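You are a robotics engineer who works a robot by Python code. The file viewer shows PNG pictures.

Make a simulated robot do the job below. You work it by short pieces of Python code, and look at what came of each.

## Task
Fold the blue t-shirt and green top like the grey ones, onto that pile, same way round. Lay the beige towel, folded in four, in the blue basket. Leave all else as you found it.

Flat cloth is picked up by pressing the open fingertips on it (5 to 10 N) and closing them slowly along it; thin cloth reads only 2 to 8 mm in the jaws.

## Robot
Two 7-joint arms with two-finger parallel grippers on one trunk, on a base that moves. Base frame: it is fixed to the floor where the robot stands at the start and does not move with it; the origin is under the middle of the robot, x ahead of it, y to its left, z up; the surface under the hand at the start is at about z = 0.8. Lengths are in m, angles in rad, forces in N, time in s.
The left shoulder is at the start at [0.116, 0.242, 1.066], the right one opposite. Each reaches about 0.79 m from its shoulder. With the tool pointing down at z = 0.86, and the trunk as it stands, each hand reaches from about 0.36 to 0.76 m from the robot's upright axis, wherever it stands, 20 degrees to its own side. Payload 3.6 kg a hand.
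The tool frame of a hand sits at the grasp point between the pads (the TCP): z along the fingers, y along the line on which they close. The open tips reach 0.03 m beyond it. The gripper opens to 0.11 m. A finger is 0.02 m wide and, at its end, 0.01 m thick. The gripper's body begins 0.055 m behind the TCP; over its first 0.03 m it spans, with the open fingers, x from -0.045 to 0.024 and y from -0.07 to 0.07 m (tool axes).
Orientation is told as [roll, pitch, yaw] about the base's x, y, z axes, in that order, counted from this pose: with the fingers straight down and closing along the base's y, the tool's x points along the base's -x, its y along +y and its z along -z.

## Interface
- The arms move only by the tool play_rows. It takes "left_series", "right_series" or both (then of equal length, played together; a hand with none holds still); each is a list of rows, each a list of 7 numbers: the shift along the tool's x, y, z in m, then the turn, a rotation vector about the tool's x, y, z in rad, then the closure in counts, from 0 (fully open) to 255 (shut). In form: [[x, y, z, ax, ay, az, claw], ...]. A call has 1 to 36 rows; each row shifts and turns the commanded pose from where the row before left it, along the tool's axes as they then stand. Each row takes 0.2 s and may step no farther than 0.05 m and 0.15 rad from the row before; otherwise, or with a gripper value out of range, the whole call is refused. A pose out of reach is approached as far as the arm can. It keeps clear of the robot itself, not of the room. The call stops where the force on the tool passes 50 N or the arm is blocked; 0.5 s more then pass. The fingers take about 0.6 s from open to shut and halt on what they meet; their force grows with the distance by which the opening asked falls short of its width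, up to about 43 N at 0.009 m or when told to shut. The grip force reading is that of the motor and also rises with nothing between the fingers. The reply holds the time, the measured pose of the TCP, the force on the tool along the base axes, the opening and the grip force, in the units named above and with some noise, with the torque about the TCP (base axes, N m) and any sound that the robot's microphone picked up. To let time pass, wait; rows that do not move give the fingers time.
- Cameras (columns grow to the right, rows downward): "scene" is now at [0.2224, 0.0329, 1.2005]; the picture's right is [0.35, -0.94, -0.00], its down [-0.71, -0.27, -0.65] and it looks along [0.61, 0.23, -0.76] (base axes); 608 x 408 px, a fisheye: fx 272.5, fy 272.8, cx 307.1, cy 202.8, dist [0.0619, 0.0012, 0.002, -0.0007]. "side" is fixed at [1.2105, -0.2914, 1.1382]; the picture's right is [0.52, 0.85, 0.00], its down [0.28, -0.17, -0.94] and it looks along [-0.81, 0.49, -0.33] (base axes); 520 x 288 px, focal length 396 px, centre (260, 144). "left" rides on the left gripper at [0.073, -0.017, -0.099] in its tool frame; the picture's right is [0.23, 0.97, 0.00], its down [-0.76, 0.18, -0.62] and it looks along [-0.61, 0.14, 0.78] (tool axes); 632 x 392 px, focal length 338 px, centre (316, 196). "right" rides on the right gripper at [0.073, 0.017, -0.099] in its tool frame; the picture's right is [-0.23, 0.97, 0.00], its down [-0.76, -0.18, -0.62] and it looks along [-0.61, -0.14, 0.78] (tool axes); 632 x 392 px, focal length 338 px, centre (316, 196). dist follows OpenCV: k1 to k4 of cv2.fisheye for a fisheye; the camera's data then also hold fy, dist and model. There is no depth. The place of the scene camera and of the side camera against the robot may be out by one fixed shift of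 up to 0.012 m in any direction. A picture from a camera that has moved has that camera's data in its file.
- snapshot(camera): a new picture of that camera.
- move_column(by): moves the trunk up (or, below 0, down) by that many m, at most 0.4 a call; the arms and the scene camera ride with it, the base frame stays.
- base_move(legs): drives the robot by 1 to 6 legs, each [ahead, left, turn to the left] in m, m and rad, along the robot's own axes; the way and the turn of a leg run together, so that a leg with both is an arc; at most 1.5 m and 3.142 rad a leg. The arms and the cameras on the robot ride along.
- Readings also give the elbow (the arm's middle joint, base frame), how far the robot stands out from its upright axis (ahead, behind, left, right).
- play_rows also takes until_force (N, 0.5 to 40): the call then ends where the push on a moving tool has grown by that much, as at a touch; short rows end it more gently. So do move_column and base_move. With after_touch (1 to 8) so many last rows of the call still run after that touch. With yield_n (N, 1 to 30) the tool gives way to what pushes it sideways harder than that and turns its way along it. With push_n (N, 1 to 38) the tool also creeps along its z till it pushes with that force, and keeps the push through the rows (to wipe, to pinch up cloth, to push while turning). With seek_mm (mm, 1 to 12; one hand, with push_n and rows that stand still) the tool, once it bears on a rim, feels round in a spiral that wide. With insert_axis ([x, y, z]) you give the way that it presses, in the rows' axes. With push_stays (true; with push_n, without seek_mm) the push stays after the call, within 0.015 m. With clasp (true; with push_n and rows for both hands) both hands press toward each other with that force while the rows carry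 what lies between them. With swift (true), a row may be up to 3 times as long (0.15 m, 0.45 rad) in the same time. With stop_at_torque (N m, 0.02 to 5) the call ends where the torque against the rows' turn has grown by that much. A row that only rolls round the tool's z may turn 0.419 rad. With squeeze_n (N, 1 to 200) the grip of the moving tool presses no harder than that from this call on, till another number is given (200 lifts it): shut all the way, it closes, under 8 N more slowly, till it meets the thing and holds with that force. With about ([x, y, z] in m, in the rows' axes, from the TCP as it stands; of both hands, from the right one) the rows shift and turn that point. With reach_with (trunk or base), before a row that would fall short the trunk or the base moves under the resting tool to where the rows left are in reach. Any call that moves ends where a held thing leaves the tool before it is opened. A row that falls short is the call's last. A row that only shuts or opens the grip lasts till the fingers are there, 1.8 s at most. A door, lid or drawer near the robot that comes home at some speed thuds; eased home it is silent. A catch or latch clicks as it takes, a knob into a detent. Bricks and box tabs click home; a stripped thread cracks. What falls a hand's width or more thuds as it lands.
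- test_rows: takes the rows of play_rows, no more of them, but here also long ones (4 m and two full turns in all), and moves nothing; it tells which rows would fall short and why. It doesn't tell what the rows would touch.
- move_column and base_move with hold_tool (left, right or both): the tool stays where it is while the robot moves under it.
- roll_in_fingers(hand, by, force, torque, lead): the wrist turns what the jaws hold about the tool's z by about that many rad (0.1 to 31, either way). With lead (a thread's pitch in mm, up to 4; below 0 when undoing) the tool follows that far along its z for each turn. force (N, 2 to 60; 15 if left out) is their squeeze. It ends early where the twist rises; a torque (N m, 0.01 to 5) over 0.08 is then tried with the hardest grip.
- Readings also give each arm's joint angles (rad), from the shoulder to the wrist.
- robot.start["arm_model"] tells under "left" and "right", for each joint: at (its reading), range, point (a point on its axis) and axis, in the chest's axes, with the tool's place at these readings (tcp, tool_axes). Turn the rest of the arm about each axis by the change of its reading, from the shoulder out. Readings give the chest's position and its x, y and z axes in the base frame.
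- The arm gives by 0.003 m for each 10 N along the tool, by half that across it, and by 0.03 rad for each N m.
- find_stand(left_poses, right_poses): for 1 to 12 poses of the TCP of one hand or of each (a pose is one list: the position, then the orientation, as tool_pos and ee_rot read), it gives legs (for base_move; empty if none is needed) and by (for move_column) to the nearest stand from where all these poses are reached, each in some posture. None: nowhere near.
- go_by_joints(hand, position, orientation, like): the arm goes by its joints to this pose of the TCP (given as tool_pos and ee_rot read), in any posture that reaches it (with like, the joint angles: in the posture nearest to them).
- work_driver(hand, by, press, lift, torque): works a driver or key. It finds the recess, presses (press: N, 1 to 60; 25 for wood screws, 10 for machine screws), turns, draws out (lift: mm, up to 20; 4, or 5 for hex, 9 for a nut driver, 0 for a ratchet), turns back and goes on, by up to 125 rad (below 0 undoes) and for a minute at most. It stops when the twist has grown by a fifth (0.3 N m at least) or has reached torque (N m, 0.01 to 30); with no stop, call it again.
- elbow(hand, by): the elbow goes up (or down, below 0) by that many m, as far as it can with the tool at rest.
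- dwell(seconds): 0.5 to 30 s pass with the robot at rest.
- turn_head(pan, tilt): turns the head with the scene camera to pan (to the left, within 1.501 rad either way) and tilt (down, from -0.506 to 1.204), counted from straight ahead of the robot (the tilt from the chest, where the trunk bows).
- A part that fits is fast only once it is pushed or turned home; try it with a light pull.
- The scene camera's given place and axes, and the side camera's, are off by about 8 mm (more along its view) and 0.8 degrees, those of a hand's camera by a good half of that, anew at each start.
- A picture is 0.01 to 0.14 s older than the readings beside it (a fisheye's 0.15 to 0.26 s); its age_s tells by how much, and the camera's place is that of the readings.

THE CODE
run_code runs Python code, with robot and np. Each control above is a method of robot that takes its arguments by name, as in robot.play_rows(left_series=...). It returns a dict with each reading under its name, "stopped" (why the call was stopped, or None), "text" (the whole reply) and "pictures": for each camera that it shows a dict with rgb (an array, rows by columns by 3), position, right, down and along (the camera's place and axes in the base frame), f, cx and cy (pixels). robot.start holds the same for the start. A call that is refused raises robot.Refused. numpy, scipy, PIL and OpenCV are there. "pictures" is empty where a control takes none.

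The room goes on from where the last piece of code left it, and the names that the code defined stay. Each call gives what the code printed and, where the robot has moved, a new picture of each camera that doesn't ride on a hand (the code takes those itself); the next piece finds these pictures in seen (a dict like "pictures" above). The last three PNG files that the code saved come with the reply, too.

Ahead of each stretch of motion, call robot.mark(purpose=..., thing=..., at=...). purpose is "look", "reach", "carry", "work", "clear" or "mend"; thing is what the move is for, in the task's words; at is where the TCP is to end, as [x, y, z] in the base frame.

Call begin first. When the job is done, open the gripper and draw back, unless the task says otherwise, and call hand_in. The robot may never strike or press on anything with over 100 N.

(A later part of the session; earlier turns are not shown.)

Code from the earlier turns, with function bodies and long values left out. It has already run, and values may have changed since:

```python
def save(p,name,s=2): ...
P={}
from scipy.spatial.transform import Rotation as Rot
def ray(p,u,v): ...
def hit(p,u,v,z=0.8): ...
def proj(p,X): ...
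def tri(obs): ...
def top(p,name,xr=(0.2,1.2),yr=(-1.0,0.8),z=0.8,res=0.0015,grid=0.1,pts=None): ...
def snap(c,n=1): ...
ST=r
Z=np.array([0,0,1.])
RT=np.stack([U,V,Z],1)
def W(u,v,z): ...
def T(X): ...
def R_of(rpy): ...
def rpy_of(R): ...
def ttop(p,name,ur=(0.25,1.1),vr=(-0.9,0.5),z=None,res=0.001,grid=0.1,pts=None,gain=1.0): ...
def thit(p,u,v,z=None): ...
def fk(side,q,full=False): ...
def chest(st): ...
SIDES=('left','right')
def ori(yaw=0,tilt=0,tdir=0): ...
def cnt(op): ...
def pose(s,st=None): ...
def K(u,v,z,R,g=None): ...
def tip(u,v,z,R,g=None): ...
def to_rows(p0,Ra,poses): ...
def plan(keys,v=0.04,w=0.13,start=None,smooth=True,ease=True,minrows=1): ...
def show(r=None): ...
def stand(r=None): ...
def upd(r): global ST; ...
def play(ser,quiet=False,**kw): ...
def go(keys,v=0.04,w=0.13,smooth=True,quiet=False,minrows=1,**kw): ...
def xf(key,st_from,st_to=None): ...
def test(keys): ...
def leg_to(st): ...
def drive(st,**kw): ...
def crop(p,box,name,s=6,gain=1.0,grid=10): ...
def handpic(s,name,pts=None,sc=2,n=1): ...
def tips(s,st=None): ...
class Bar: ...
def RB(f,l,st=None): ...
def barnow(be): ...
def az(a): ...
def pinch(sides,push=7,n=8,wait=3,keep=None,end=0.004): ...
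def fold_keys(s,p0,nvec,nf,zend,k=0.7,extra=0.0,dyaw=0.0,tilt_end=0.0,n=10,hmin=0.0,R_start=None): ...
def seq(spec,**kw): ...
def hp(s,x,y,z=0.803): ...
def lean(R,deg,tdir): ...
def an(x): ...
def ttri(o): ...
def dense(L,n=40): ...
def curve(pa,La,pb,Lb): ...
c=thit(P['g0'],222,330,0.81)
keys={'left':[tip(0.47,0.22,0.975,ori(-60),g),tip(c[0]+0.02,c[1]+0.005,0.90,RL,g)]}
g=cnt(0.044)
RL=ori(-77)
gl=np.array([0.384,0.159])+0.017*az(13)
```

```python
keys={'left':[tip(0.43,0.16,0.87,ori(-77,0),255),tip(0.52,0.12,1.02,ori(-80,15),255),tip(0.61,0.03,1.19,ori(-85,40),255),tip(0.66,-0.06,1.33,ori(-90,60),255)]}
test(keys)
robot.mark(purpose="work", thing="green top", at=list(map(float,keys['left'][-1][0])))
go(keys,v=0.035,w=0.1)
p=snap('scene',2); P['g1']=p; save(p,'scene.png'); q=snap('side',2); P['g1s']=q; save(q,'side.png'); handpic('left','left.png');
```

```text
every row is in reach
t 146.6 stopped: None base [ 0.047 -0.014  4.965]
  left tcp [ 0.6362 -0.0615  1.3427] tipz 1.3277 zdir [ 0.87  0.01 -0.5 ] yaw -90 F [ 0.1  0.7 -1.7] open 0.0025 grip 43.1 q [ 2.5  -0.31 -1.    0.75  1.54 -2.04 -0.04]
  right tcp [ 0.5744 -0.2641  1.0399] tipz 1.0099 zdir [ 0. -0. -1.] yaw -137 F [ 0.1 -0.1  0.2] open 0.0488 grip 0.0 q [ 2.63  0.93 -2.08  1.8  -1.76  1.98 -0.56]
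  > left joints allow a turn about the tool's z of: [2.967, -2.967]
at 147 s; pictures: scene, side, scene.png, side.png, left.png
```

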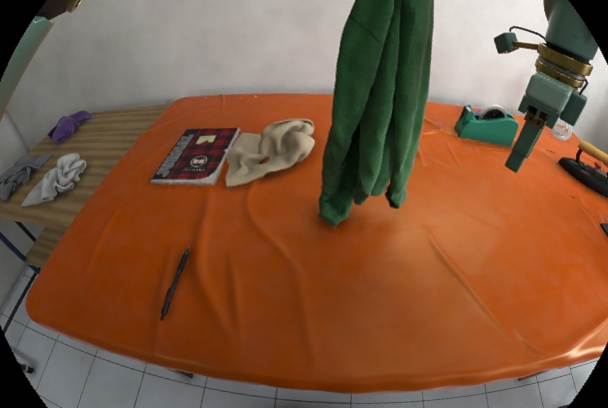

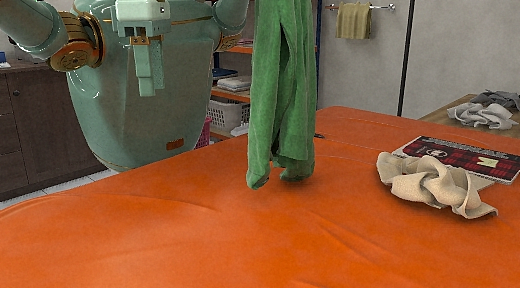

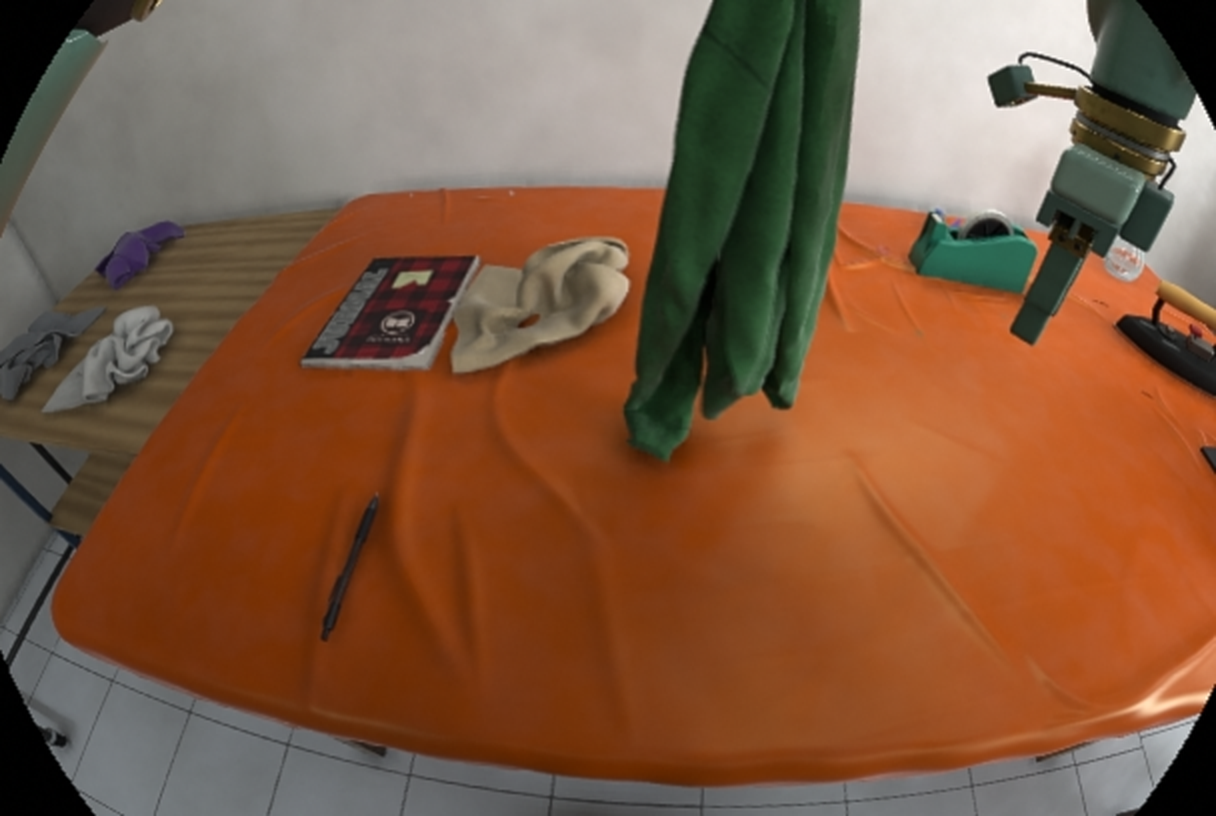

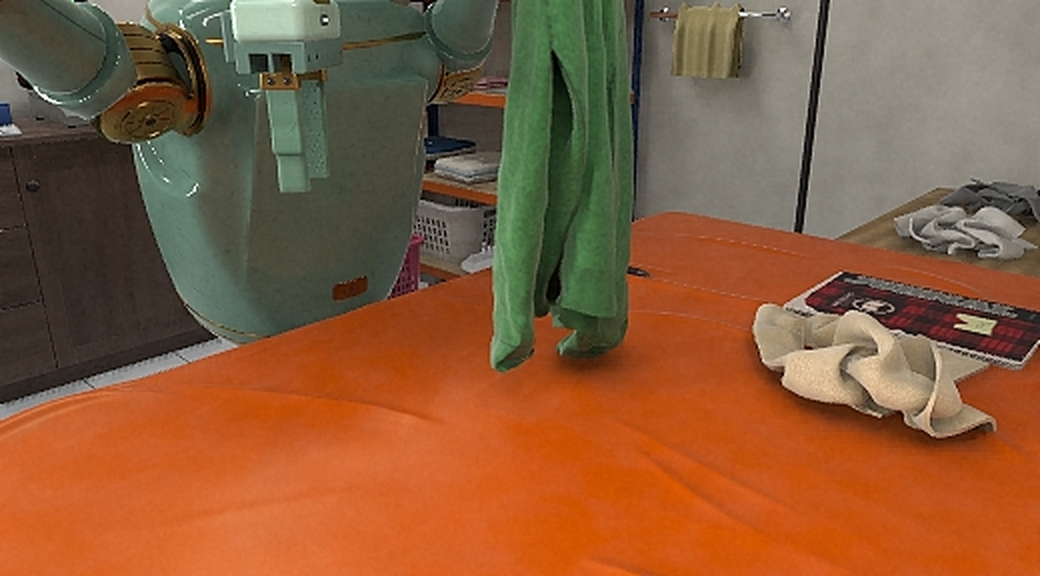

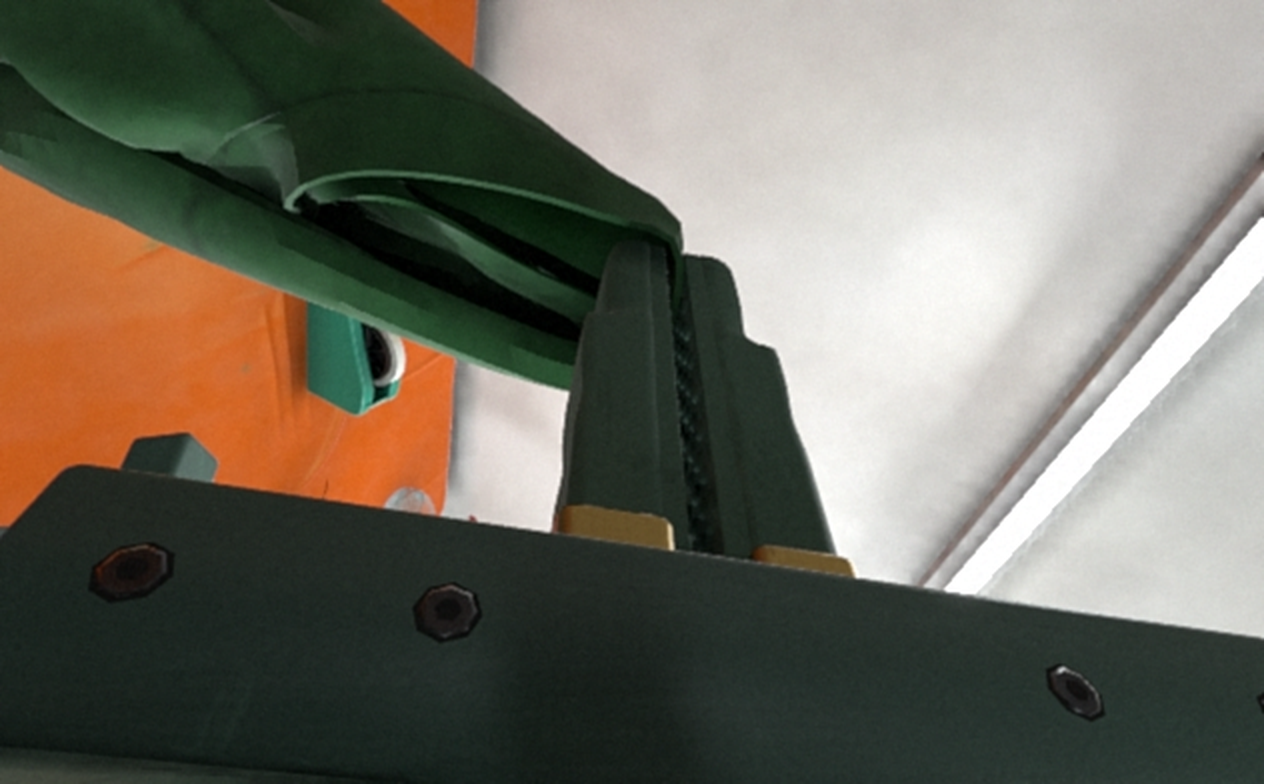

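```python
robot.mark(purpose="look", thing="green top", at=list(map(float,pose('left')[0])))
upd(robot.turn_head(pan=-0.15,tilt=0.3))
p=snap('scene',4); P['g2']=p; crop(p,(200,20,460,380),'c.png',3,1.6,grid=20)
q=snap('side',4); P['g2s']=q; crop(q,(200,0,360,200),'c2.png',5,1.3)
p=snap('left',3); P['left']=p; crop(p,(0,0,400,240),'left.png',3,1.8,grid=20);
```

```text
at 149 s; pictures: scene, side, c.png, c2.png, left.png
```

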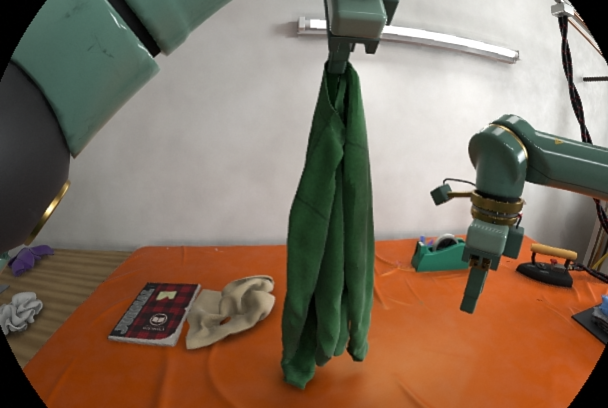

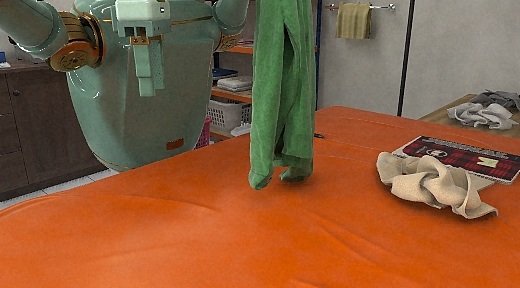

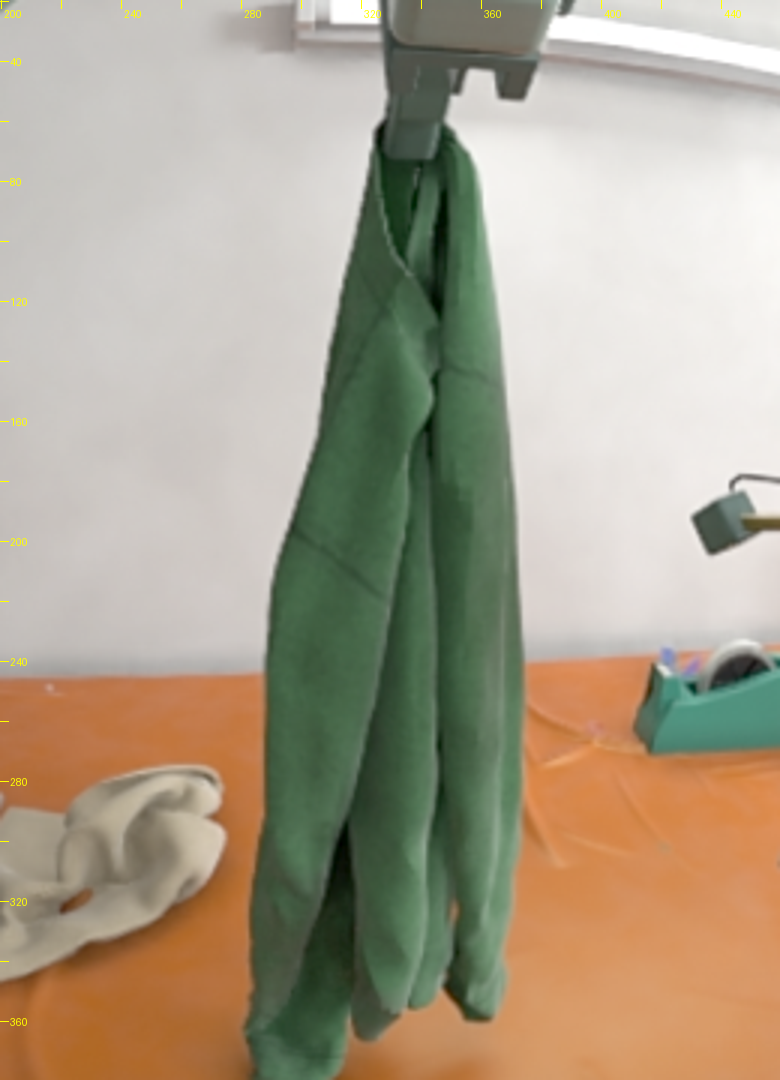

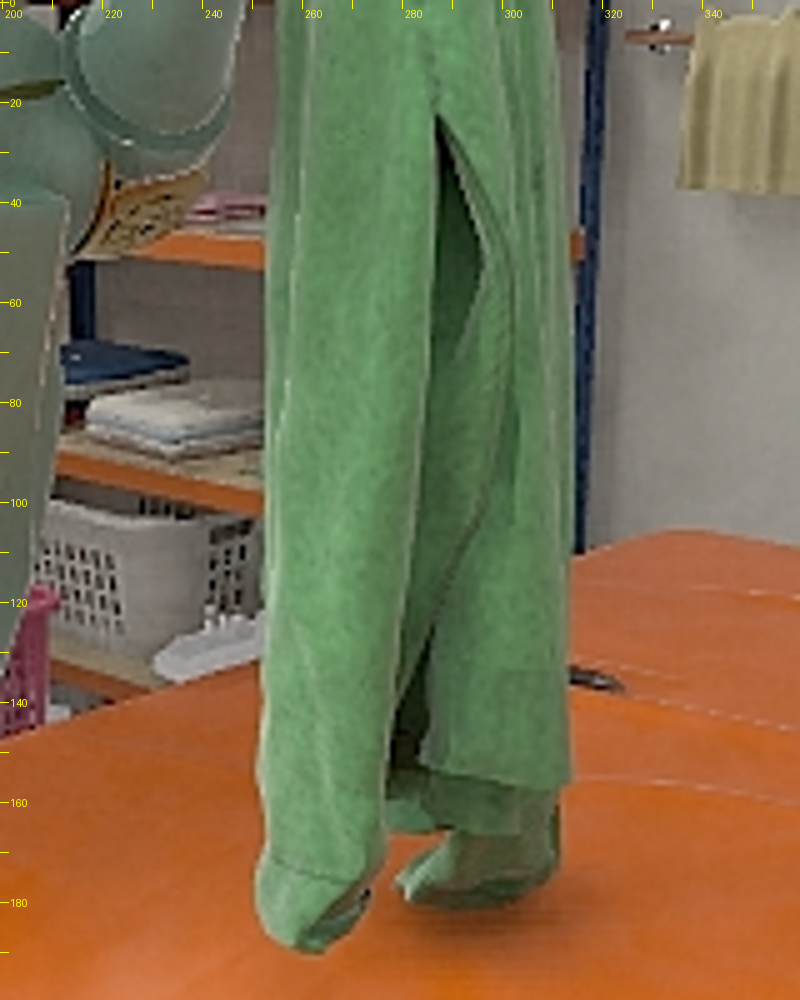

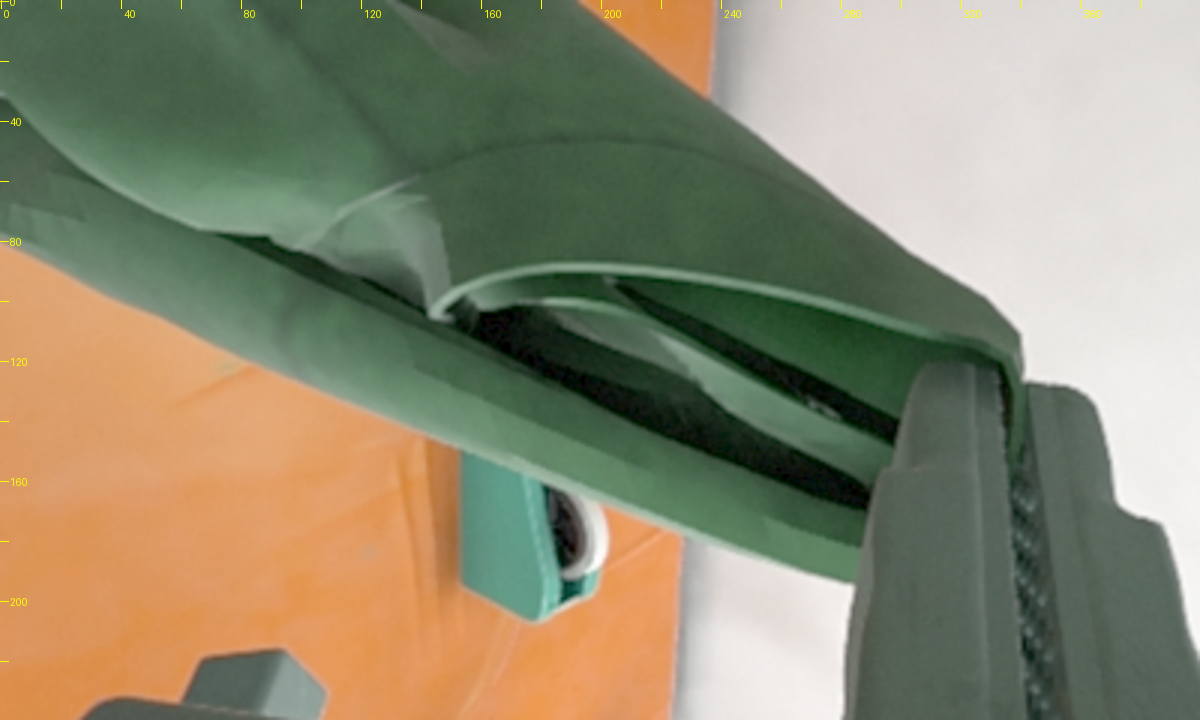

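```python
print('S1 seam',ttri([(P['g2'],357,144),(P['left'],95,100)]))
print('neck2',ttri([(P['g2'],344,125),(P['left'],143,103)]))
print('tips',tips('left'), proj(P['g2'],W(*tips('left'))))
print('cuff1',ttri([(P['g2'],358,360),(P['g2s'],260,189)]),'cuff2',ttri([(P['g2'],298,388),(P['g2s'],292,180)]))
def oriz(azim,down,roll=0):
    """fingers toward table azimuth, 'down' degrees under level, camera on top (roll 0), closing axis level"""
    z=np.array([np.cos(np.radians(azim))*np.cos(np.radians(down)),np.sin(np.radians(azim))*np.cos(np.radians(down)),-np.sin(np.radians(down))])
    x=Z-z*(z@Z); x/=np.linalg.norm(x); y=np.cross(z,x)
    return RT@np.stack([x,y,z],1)@Rot.from_euler('z',roll,degrees=True).as_matrix()
RR=oriz(75,20)
print(np.round(RT.T@RR,2),np.round(RT.T@ori(-105,70,75),2))
keys={'right':[tip(0.60,-0.26,1.10,lean(ori(-120),30,65),cnt(0.07)),tip(0.625,-0.18,1.225,RR,cnt(0.08))]}
r=test({'right':keys['right']+[tip(0.65,-0.08,1.22,RR)]})
```

```text
S1 seam (array([ 0.6294, -0.0805,  1.2288]), array([0.0076, 0.0076]))
neck2 (array([ 0.636, -0.069,  1.253]), array([0.0034, 0.0034]))
tips [ 0.6621 -0.0616  1.3272] [332.8761  69.2344]
cuff1 (array([ 0.6558, -0.1236,  0.8315]), array([0.0031, 0.0031])) cuff2 (array([ 0.6263, -0.0041,  0.7991]), array([0.0065, 0.0065]))
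[[ 0.09  0.97  0.24]
 [ 0.33 -0.26  0.91]
 [ 0.94  0.   -0.34]] [[ 0.09  0.97  0.24]
 [ 0.33 -0.26  0.91]
 [ 0.94 -0.   -0.34]]
every row is in reach
at 150 s; pictures: scene, side
```

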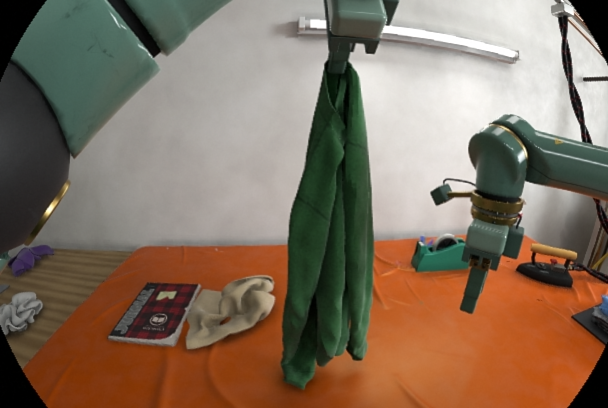

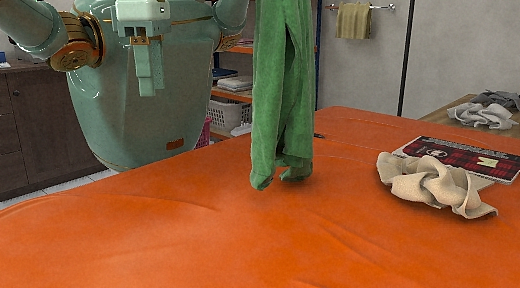

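```python
robot.mark(purpose="reach", thing="green top", at=list(map(float,W(0.635,-0.11,1.23))))
keys={'right':[tip(0.60,-0.25,1.10,lean(ori(-120),30,65),cnt(0.06)),tip(0.625,-0.17,1.225,RR,cnt(0.07))]}
go(keys,v=0.04,w=0.13)
p=snap('right',3); P['right']=p; crop(p,(0,0,632,392),'right.png',2,1.5,grid=20)
p=snap('scene',3); P['g3']=p; crop(p,(260,20,460,260),'c.png',4,1.6,grid=10);
```

```text
t 153.0 stopped: None base [ 0.047 -0.014  4.965]
  left tcp [ 0.6361 -0.0619  1.3422] tipz 1.3272 zdir [ 0.87  0.01 -0.5 ] yaw -90 F [-0.1  0.8 -1.4] open 0.0025 grip 43.5 q [ 2.5  -0.31 -1.    0.75  1.54 -2.04 -0.04]
  right tcp [ 0.6175 -0.1973  1.2357] tipz 1.2254 zdir [ 0.24  0.91 -0.34] yaw -105 F [-1.4  3.2  1.8] open 0.0709 grip 0.1 q [ 2.39  1.1  -1.55  1.56 -0.92  1.28 -1.03]
  > right joints allow a turn about the tool's z of: [4.363, -2.094]
at 153 s; pictures: scene, side, right.png, c.png
```

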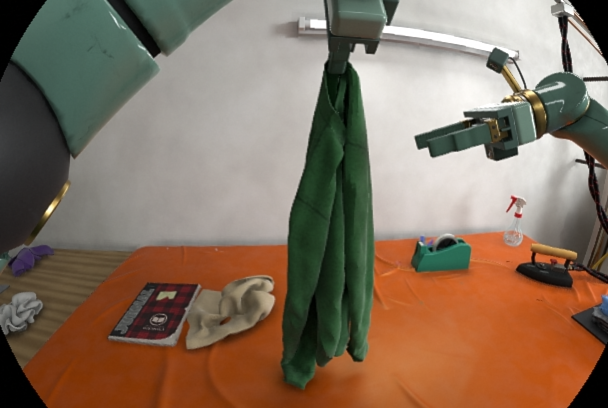

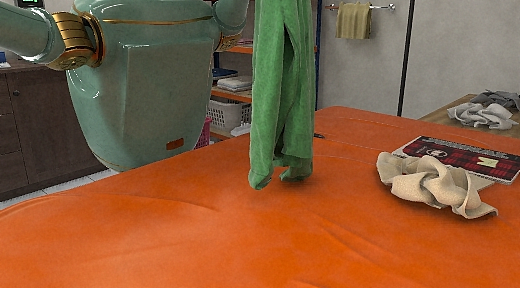

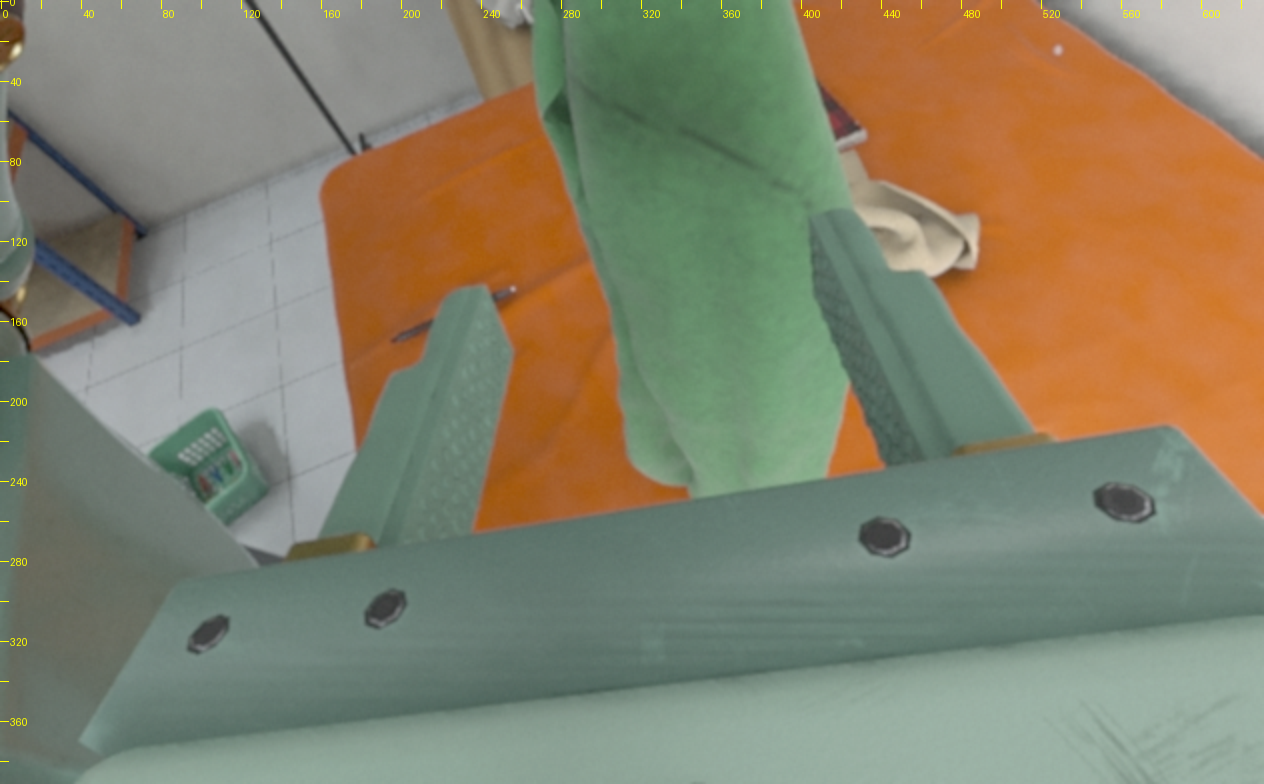

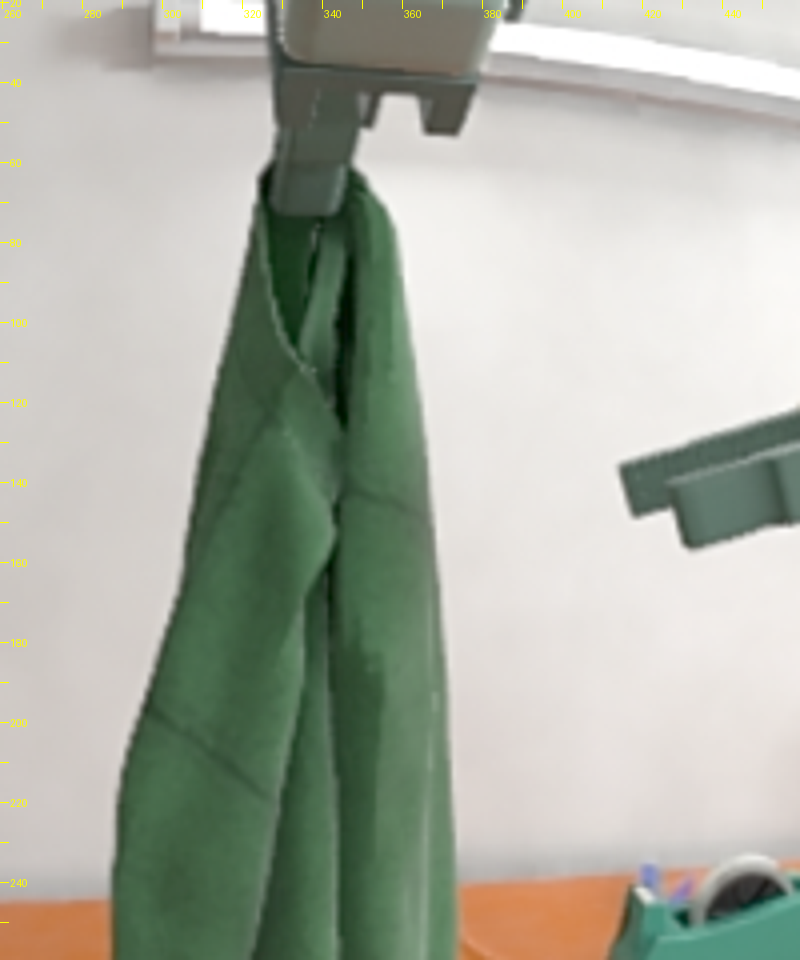

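```python
print('seam line'); curve(P['right'],[(286,44),(300,50),(320,59),(340,65),(370,78),(400,95)],P['g3'],[(344,141),(352,143),(360,146),(367,149)])
print('with left cam'); p=snap('left',3); P['left']=p
curve(P['right'],[(286,44),(300,50),(320,59)],P['left'],[(100,90),(95,100),(88,112)])
print('neck2',ttri([(P['g3'],344,125),(P['right'],266,28)]),ttri([(P['left'],143,103),(P['right'],266,28)]))
print('slit',proj(P['g3'],W(*tips('right'))))
for s in SIDES:
    p0,R=pose(s); o=ST[s+'_opening']/2
    print(s,[proj(P['g3'],p0+R@np.array([0,y,0.03])) for y in (-o-0.005,o+0.005)])
crop(P['left'],(0,0,260,200),'left.png',5,1.9,grid=10);
```

```text
seam line
(286, 44) [ 0.6334 -0.0949  1.2282] 0.0
(300, 50) [ 0.6391 -0.1011  1.2258] 0.0001
(320, 59) [ 0.6478 -0.1072  1.2224] 0.002
(340, 65) [ 0.6574 -0.1114  1.2196] 0.0042
(370, 78) [ 0.6713 -0.1185  1.2148] 0.0086
(400, 95) [ 0.6848 -0.1266  1.2095] 0.0141
with left cam
(286, 44) [ 0.6349 -0.0789  1.2179] 0.0
(300, 50) [ 0.6421 -0.079   1.2106] 0.0
(320, 59) [ 0.6509 -0.0828  1.2009] 0.0016
neck2 (array([ 0.6281, -0.0768,  1.2444]), array([0.012, 0.012])) (array([ 0.6358, -0.0749,  1.236 ]), array([0.0104, 0.0104]))
slit [419.2278 151.2398]
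left [array([333.228 ,  73.2029]), array([332.5455,  65.8972])]
right [array([426.1837, 155.2289]), array([413.622, 148.063])]
at 153 s; pictures: left.png
```

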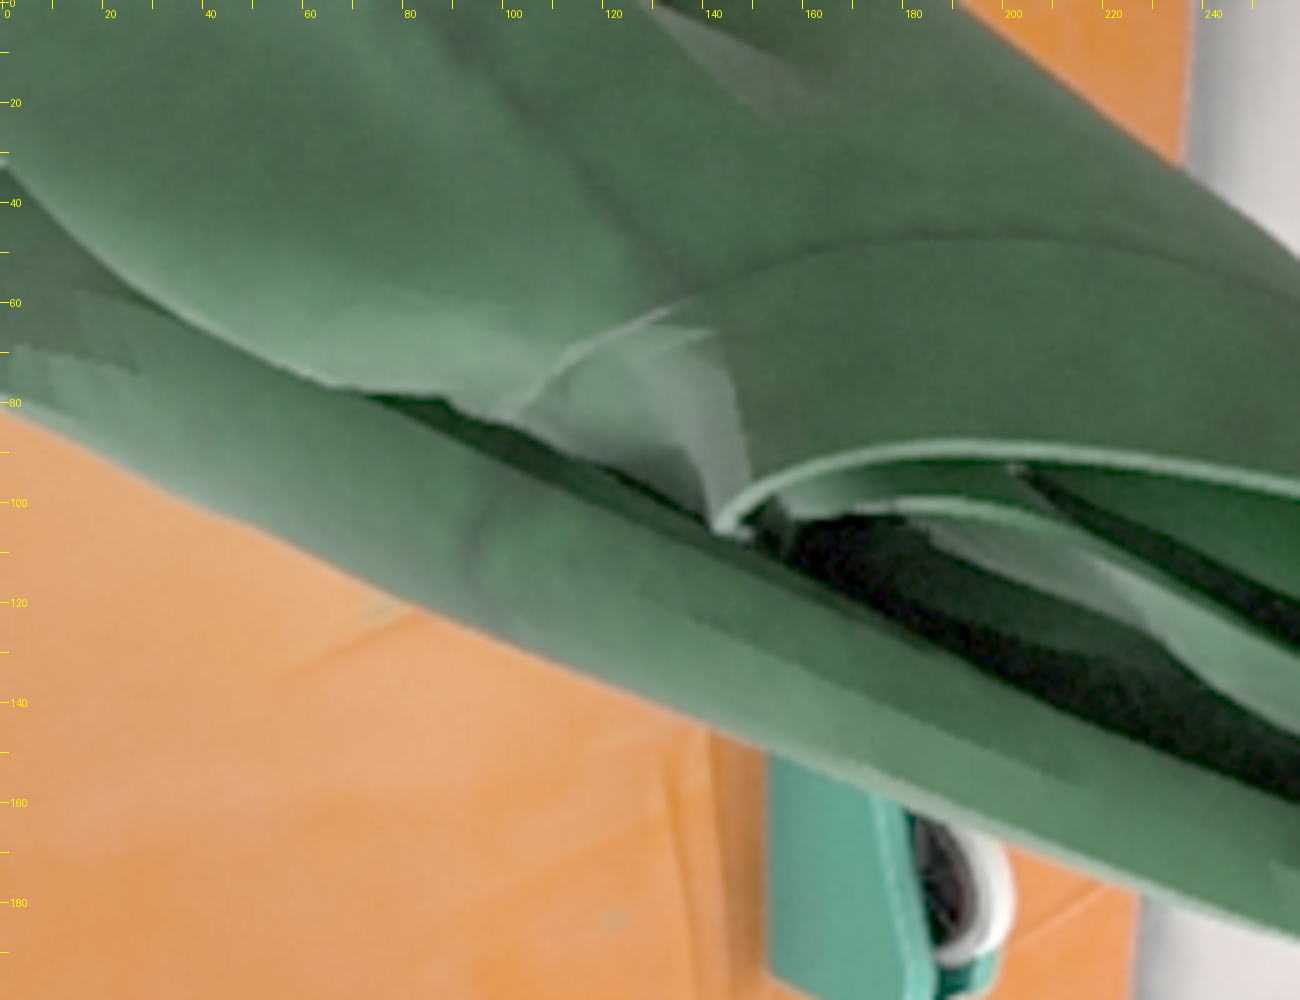

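```python
RR=oriz(45,8); tgt=np.array([0.648,-0.088,1.222]); d3=T(RR[:,2])
keys={'right':[tip(*(tgt-0.045*d3),RR,cnt(0.034))]}
test({'right':keys['right']+[tip(*tgt,RR)]})
go(keys,v=0.025,w=0.1)
p=snap('right',3); P['right']=p; crop(p,(100,0,540,280),'right.png',3,1.5,grid=20)
p=snap('scene',3); P['g3']=p; crop(p,(260,20,460,260),'c.png',4,1.6,grid=10)
p=snap('left',3); P['left']=p; crop(p,(0,0,360,260),'left.png',3,1.9,grid=20);
```

```text
every row is in reach
t 154.8 stopped: None base [ 0.047 -0.014  4.965]
  left tcp [ 0.6359 -0.0618  1.3422] tipz 1.3272 zdir [ 0.87  0.01 -0.5 ] yaw -90 F [-0.   0.8 -1.4] open 0.0025 grip 43.3 q [ 2.5  -0.31 -1.    0.75  1.54 -2.04 -0.04]
  right tcp [ 0.5954 -0.1394  1.2319] tipz 1.2278 zdir [ 0.7   0.7  -0.14] yaw -135 F [-1.3  4.8  1.4] open 0.0338 grip 0.0 q [ 2.63  1.17 -1.77  2.15 -1.89  0.61  0.53]
  > right joints allow a turn about the tool's z of: [2.618, -3.665]
at 155 s; pictures: scene, side, right.png, c.png, left.png
```

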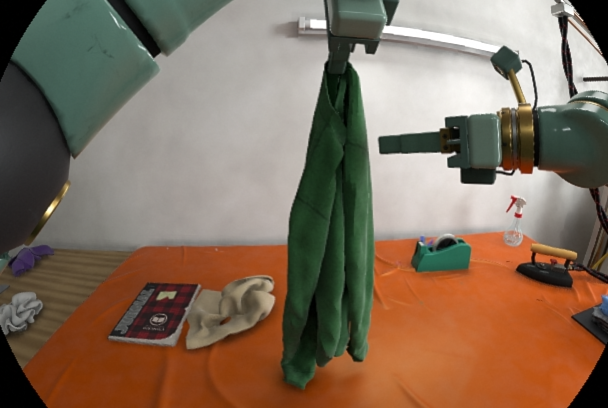

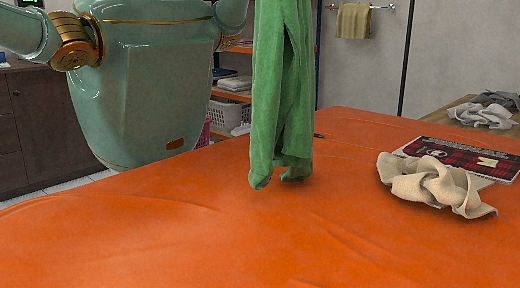

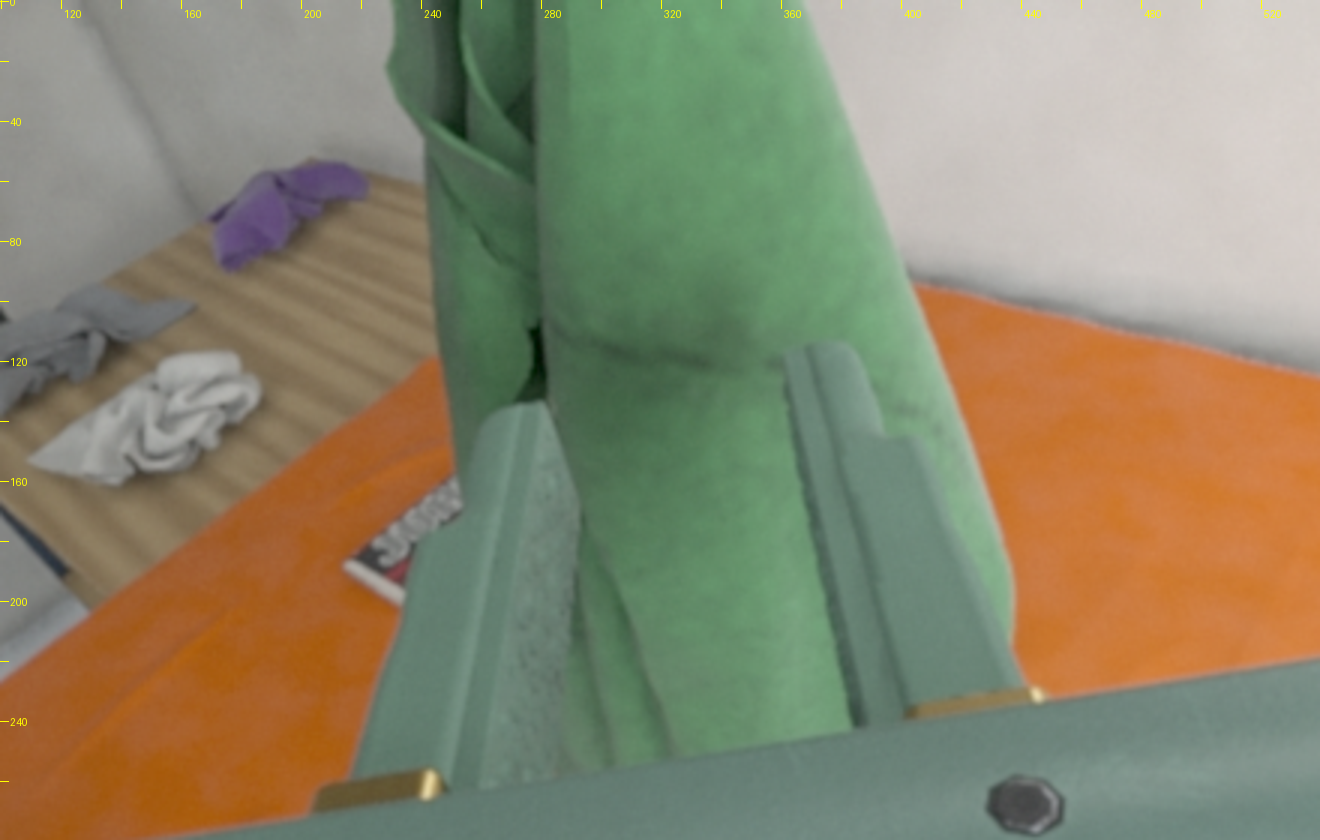

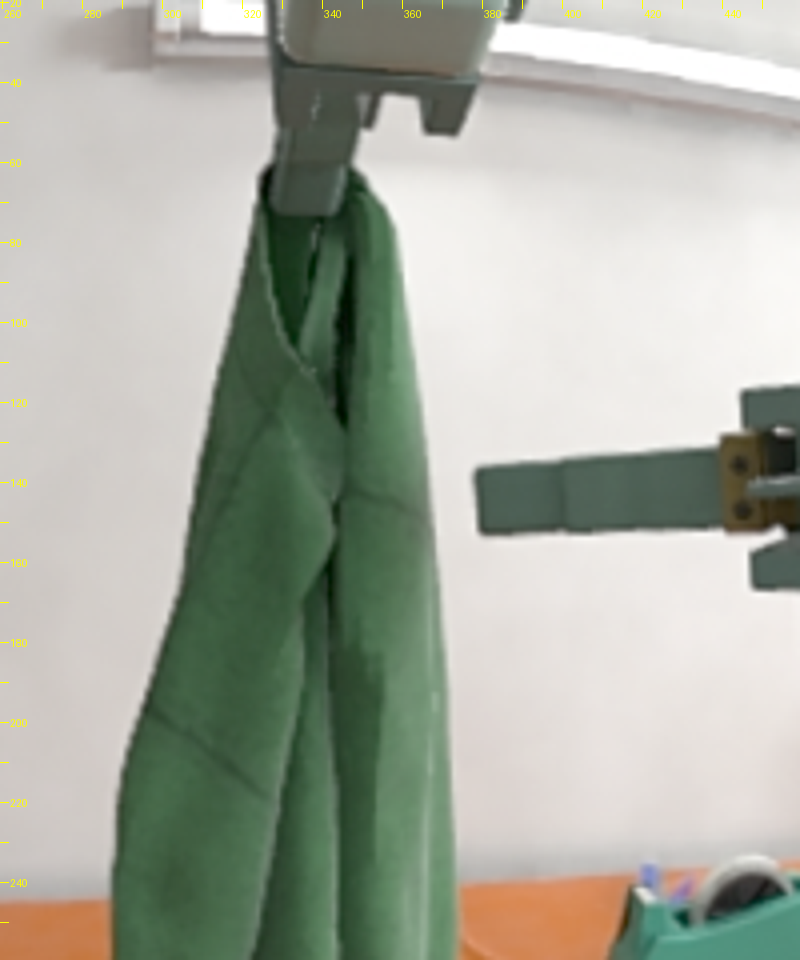

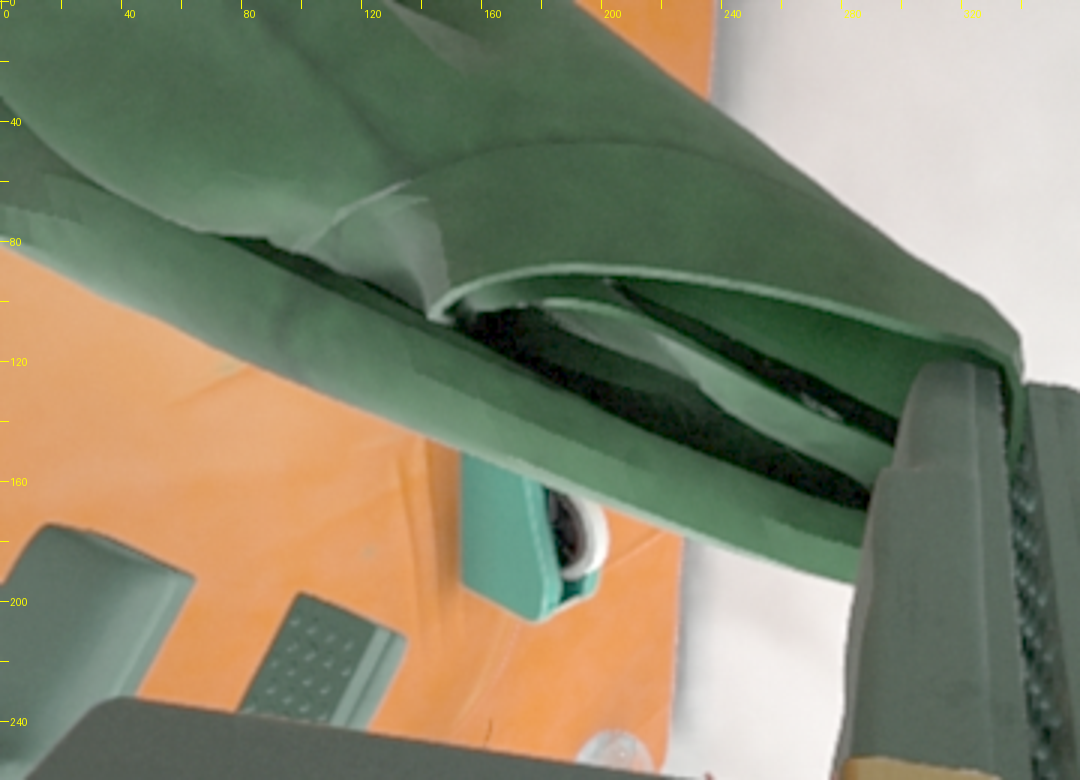

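```python
E,res=ttri([(P['right'],283,108),(P['g3'],345,141)]); print(E,res)
E2,res=ttri([(P['right'],283,108),(P['left'],98,96)]); print(E2,res)
d=T(ray(P['right'],283,108)); o=T(P['right']['position']); 
E=o+d*(0.634-o[0])/d[0]; print('edge',E)
RR=oriz(28,6); d3=T(RR[:,2]); y3=T(RR[:,1]); print(y3)
op=0.034
c=E+y3*(op/2-0.003)+np.array([0,0,-0.002])
keys={'right':[tip(*(c-0.03*d3),RR,cnt(op)),tip(*(c-0.008*d3),RR,cnt(op)),tip(*(c+0.022*d3),RR,cnt(op))]}
r=test(keys)
if 'every' in r['text']:
    go(keys,v=0.012,w=0.06)
    p=snap('right',3); P['right']=p; crop(p,(100,0,540,280),'right.png',3,1.5,grid=20)
    p=snap('scene',3); P['g3']=p; crop(p,(260,20,460,260),'c.png',4,1.6,grid=10)
    p=snap('left',3); P['left']=p; crop(p,(0,0,360,260),'left.png',3,1.9,grid=20);
```

```text
[ 0.634  -0.0758  1.231 ] [0.0047 0.0047]
[ 0.635  -0.0738  1.2235] [0.0011 0.0011]
edge [ 0.634  -0.0769  1.2262]
[ 0.4695 -0.8829  0.    ]
every row is in reach
t 157.5 stopped: None base [ 0.047 -0.014  4.965]
  left tcp [ 0.6361 -0.0618  1.3422] tipz 1.3272 zdir [ 0.87  0.01 -0.5 ] yaw -90 F [ 0.   0.9 -1.5] open 0.0025 grip 42.8 q [ 2.5  -0.31 -1.    0.75  1.54 -2.04 -0.03]
  right tcp [ 0.6338 -0.0939  1.2248] tipz 1.2215 zdir [ 0.88  0.47 -0.11] yaw -152 F [-1.  5.  1.] open 0.0338 grip 0.1 q [ 2.52  0.91 -1.71  2.15 -2.61  1.02  1.06]
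  > right joints allow a turn about the tool's z of: [2.618, -4.363]
at 158 s; pictures: scene, side, right.png, c.png, left.png
```

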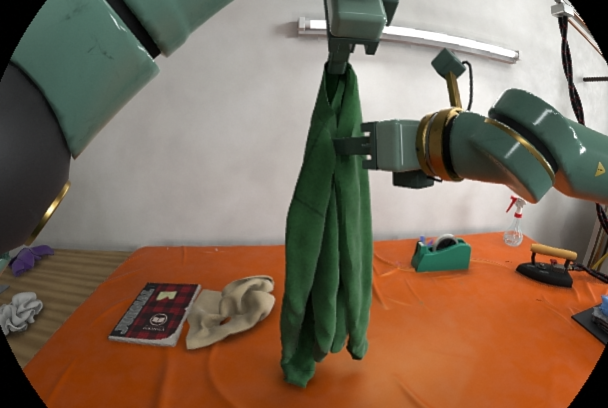

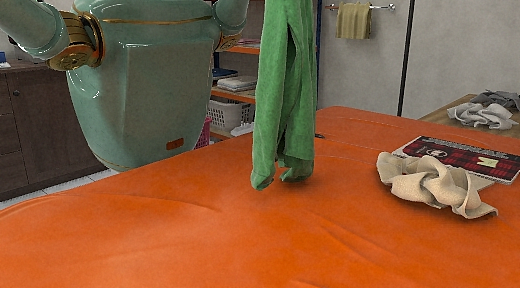

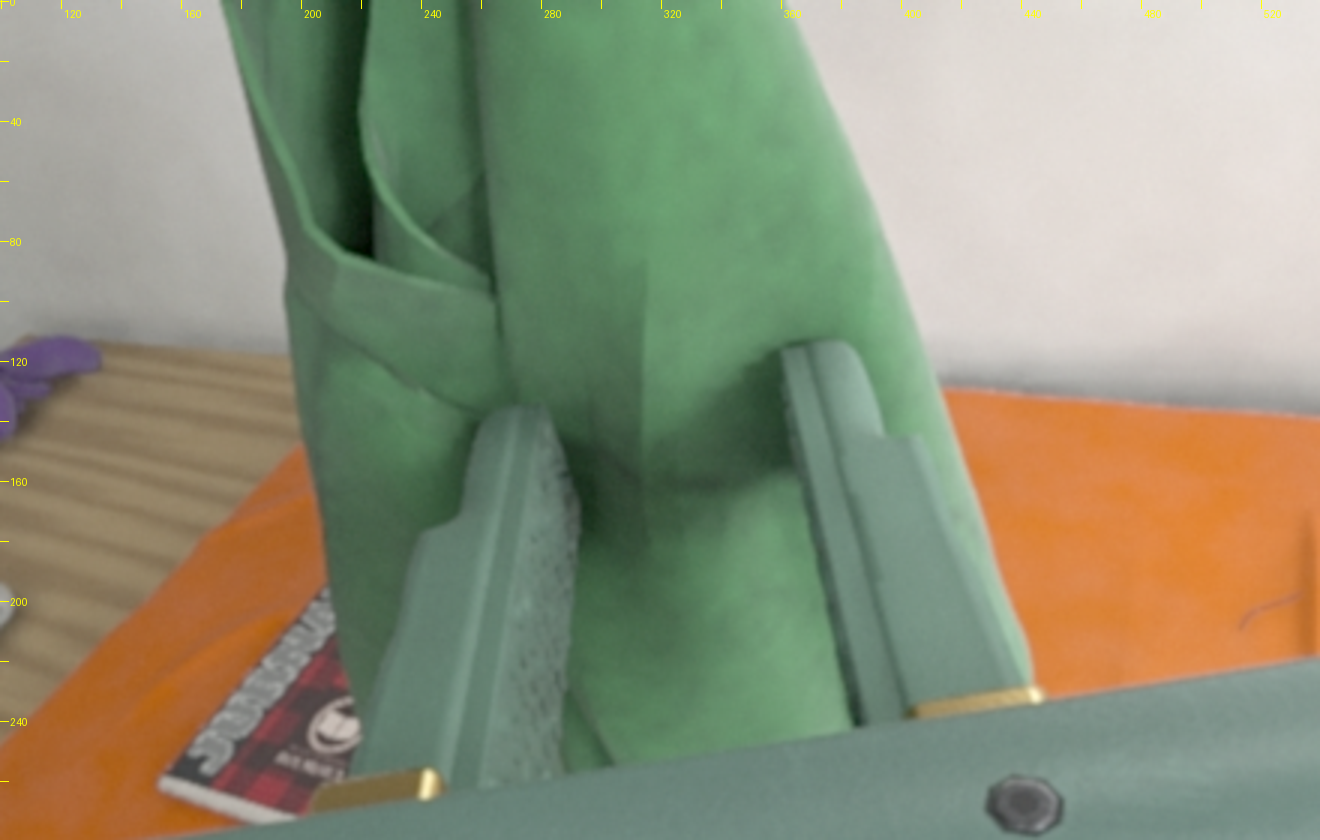

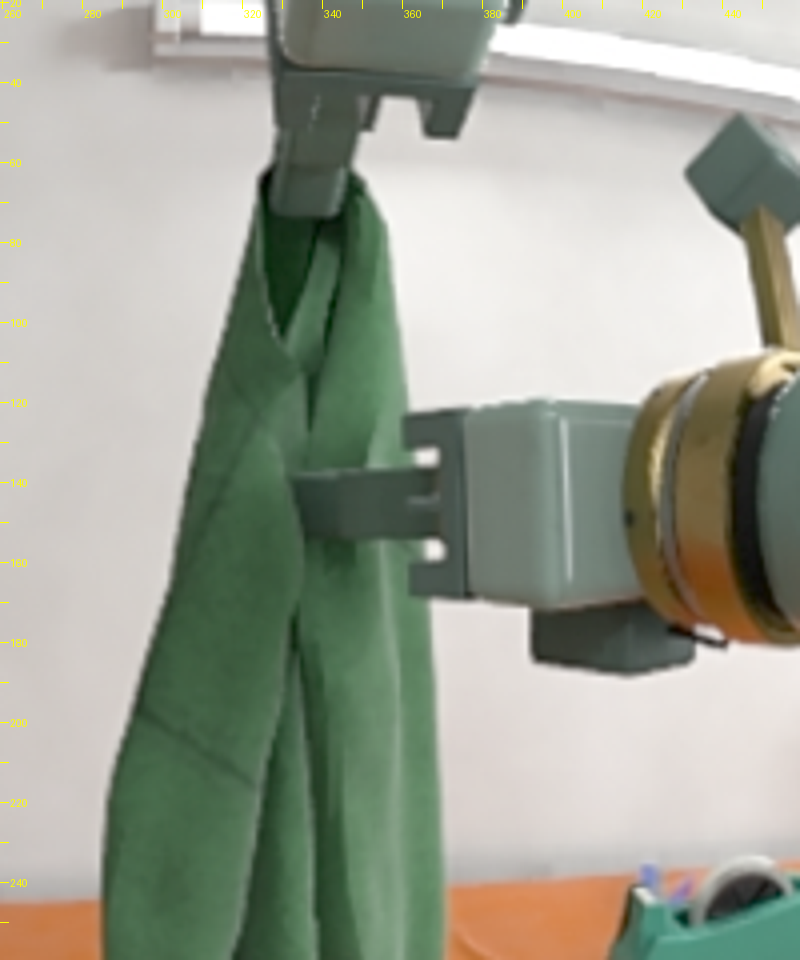

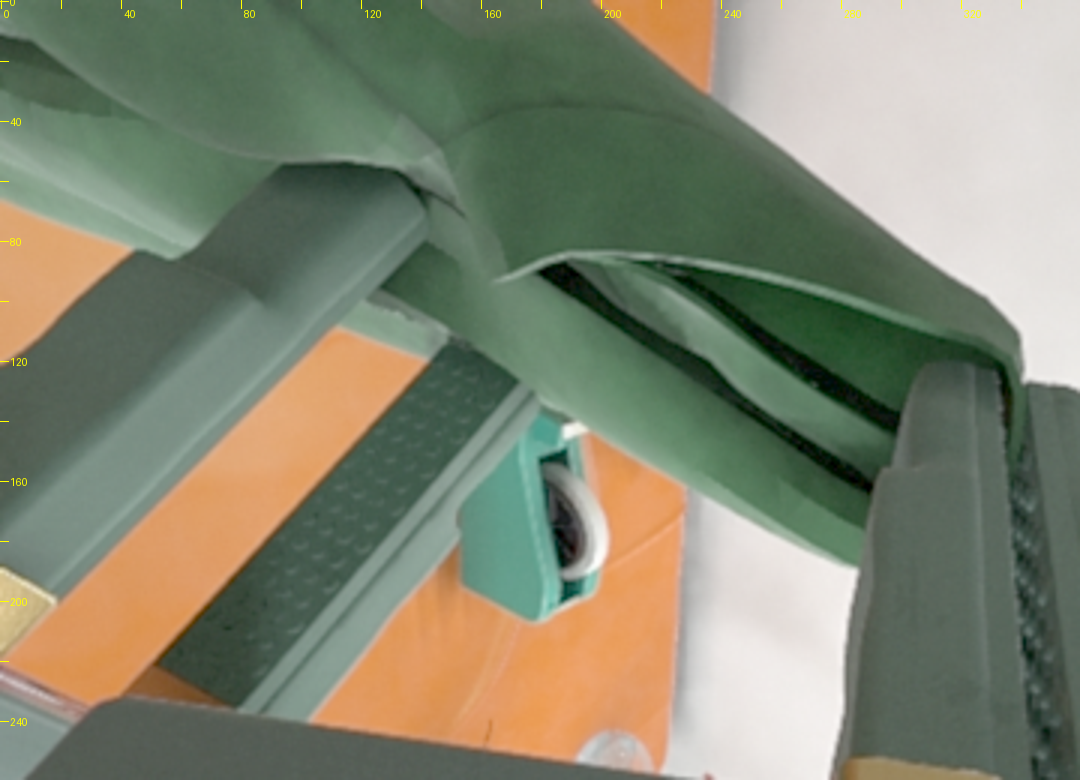

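```python
t0=tips('right')
seq({'right':[tip(*(t0+d3*0.002*i),RR,cnt(0.034+0.009*i)) for i in range(1,5)]})
def three():
    p=snap('right',2); P['right']=p; crop(p,(100,0,540,280),'right.png',2,1.5,grid=20)
    p=snap('scene',2); P['g3']=p; crop(p,(260,20,460,260),'c.png',3,1.6,grid=10)
    p=snap('left',2); P['left']=p; crop(p,(0,0,360,260),'left.png',2,1.9,grid=20)
three()
```

```text
t 160.4 stopped: None base [ 0.047 -0.014  4.965]
  left tcp [ 0.6362 -0.0617  1.3422] tipz 1.3272 zdir [ 0.87  0.01 -0.5 ] yaw -90 F [ 0.   0.9 -1.5] open 0.0025 grip 43.0 q [ 2.5  -0.31 -1.    0.75  1.54 -2.04 -0.03]
  right tcp [ 0.641  -0.0907  1.2248] tipz 1.2216 zdir [ 0.88  0.46 -0.11] yaw -152 F [-1.1  5.2  1.3] open 0.0698 grip 0.1 q [ 2.51  0.89 -1.7   2.13 -2.63  1.02  1.08]
  > right joints allow a turn about the tool's z of: [2.618, -4.538]
at 161 s; pictures: scene, side, right.png, c.png, left.png
```

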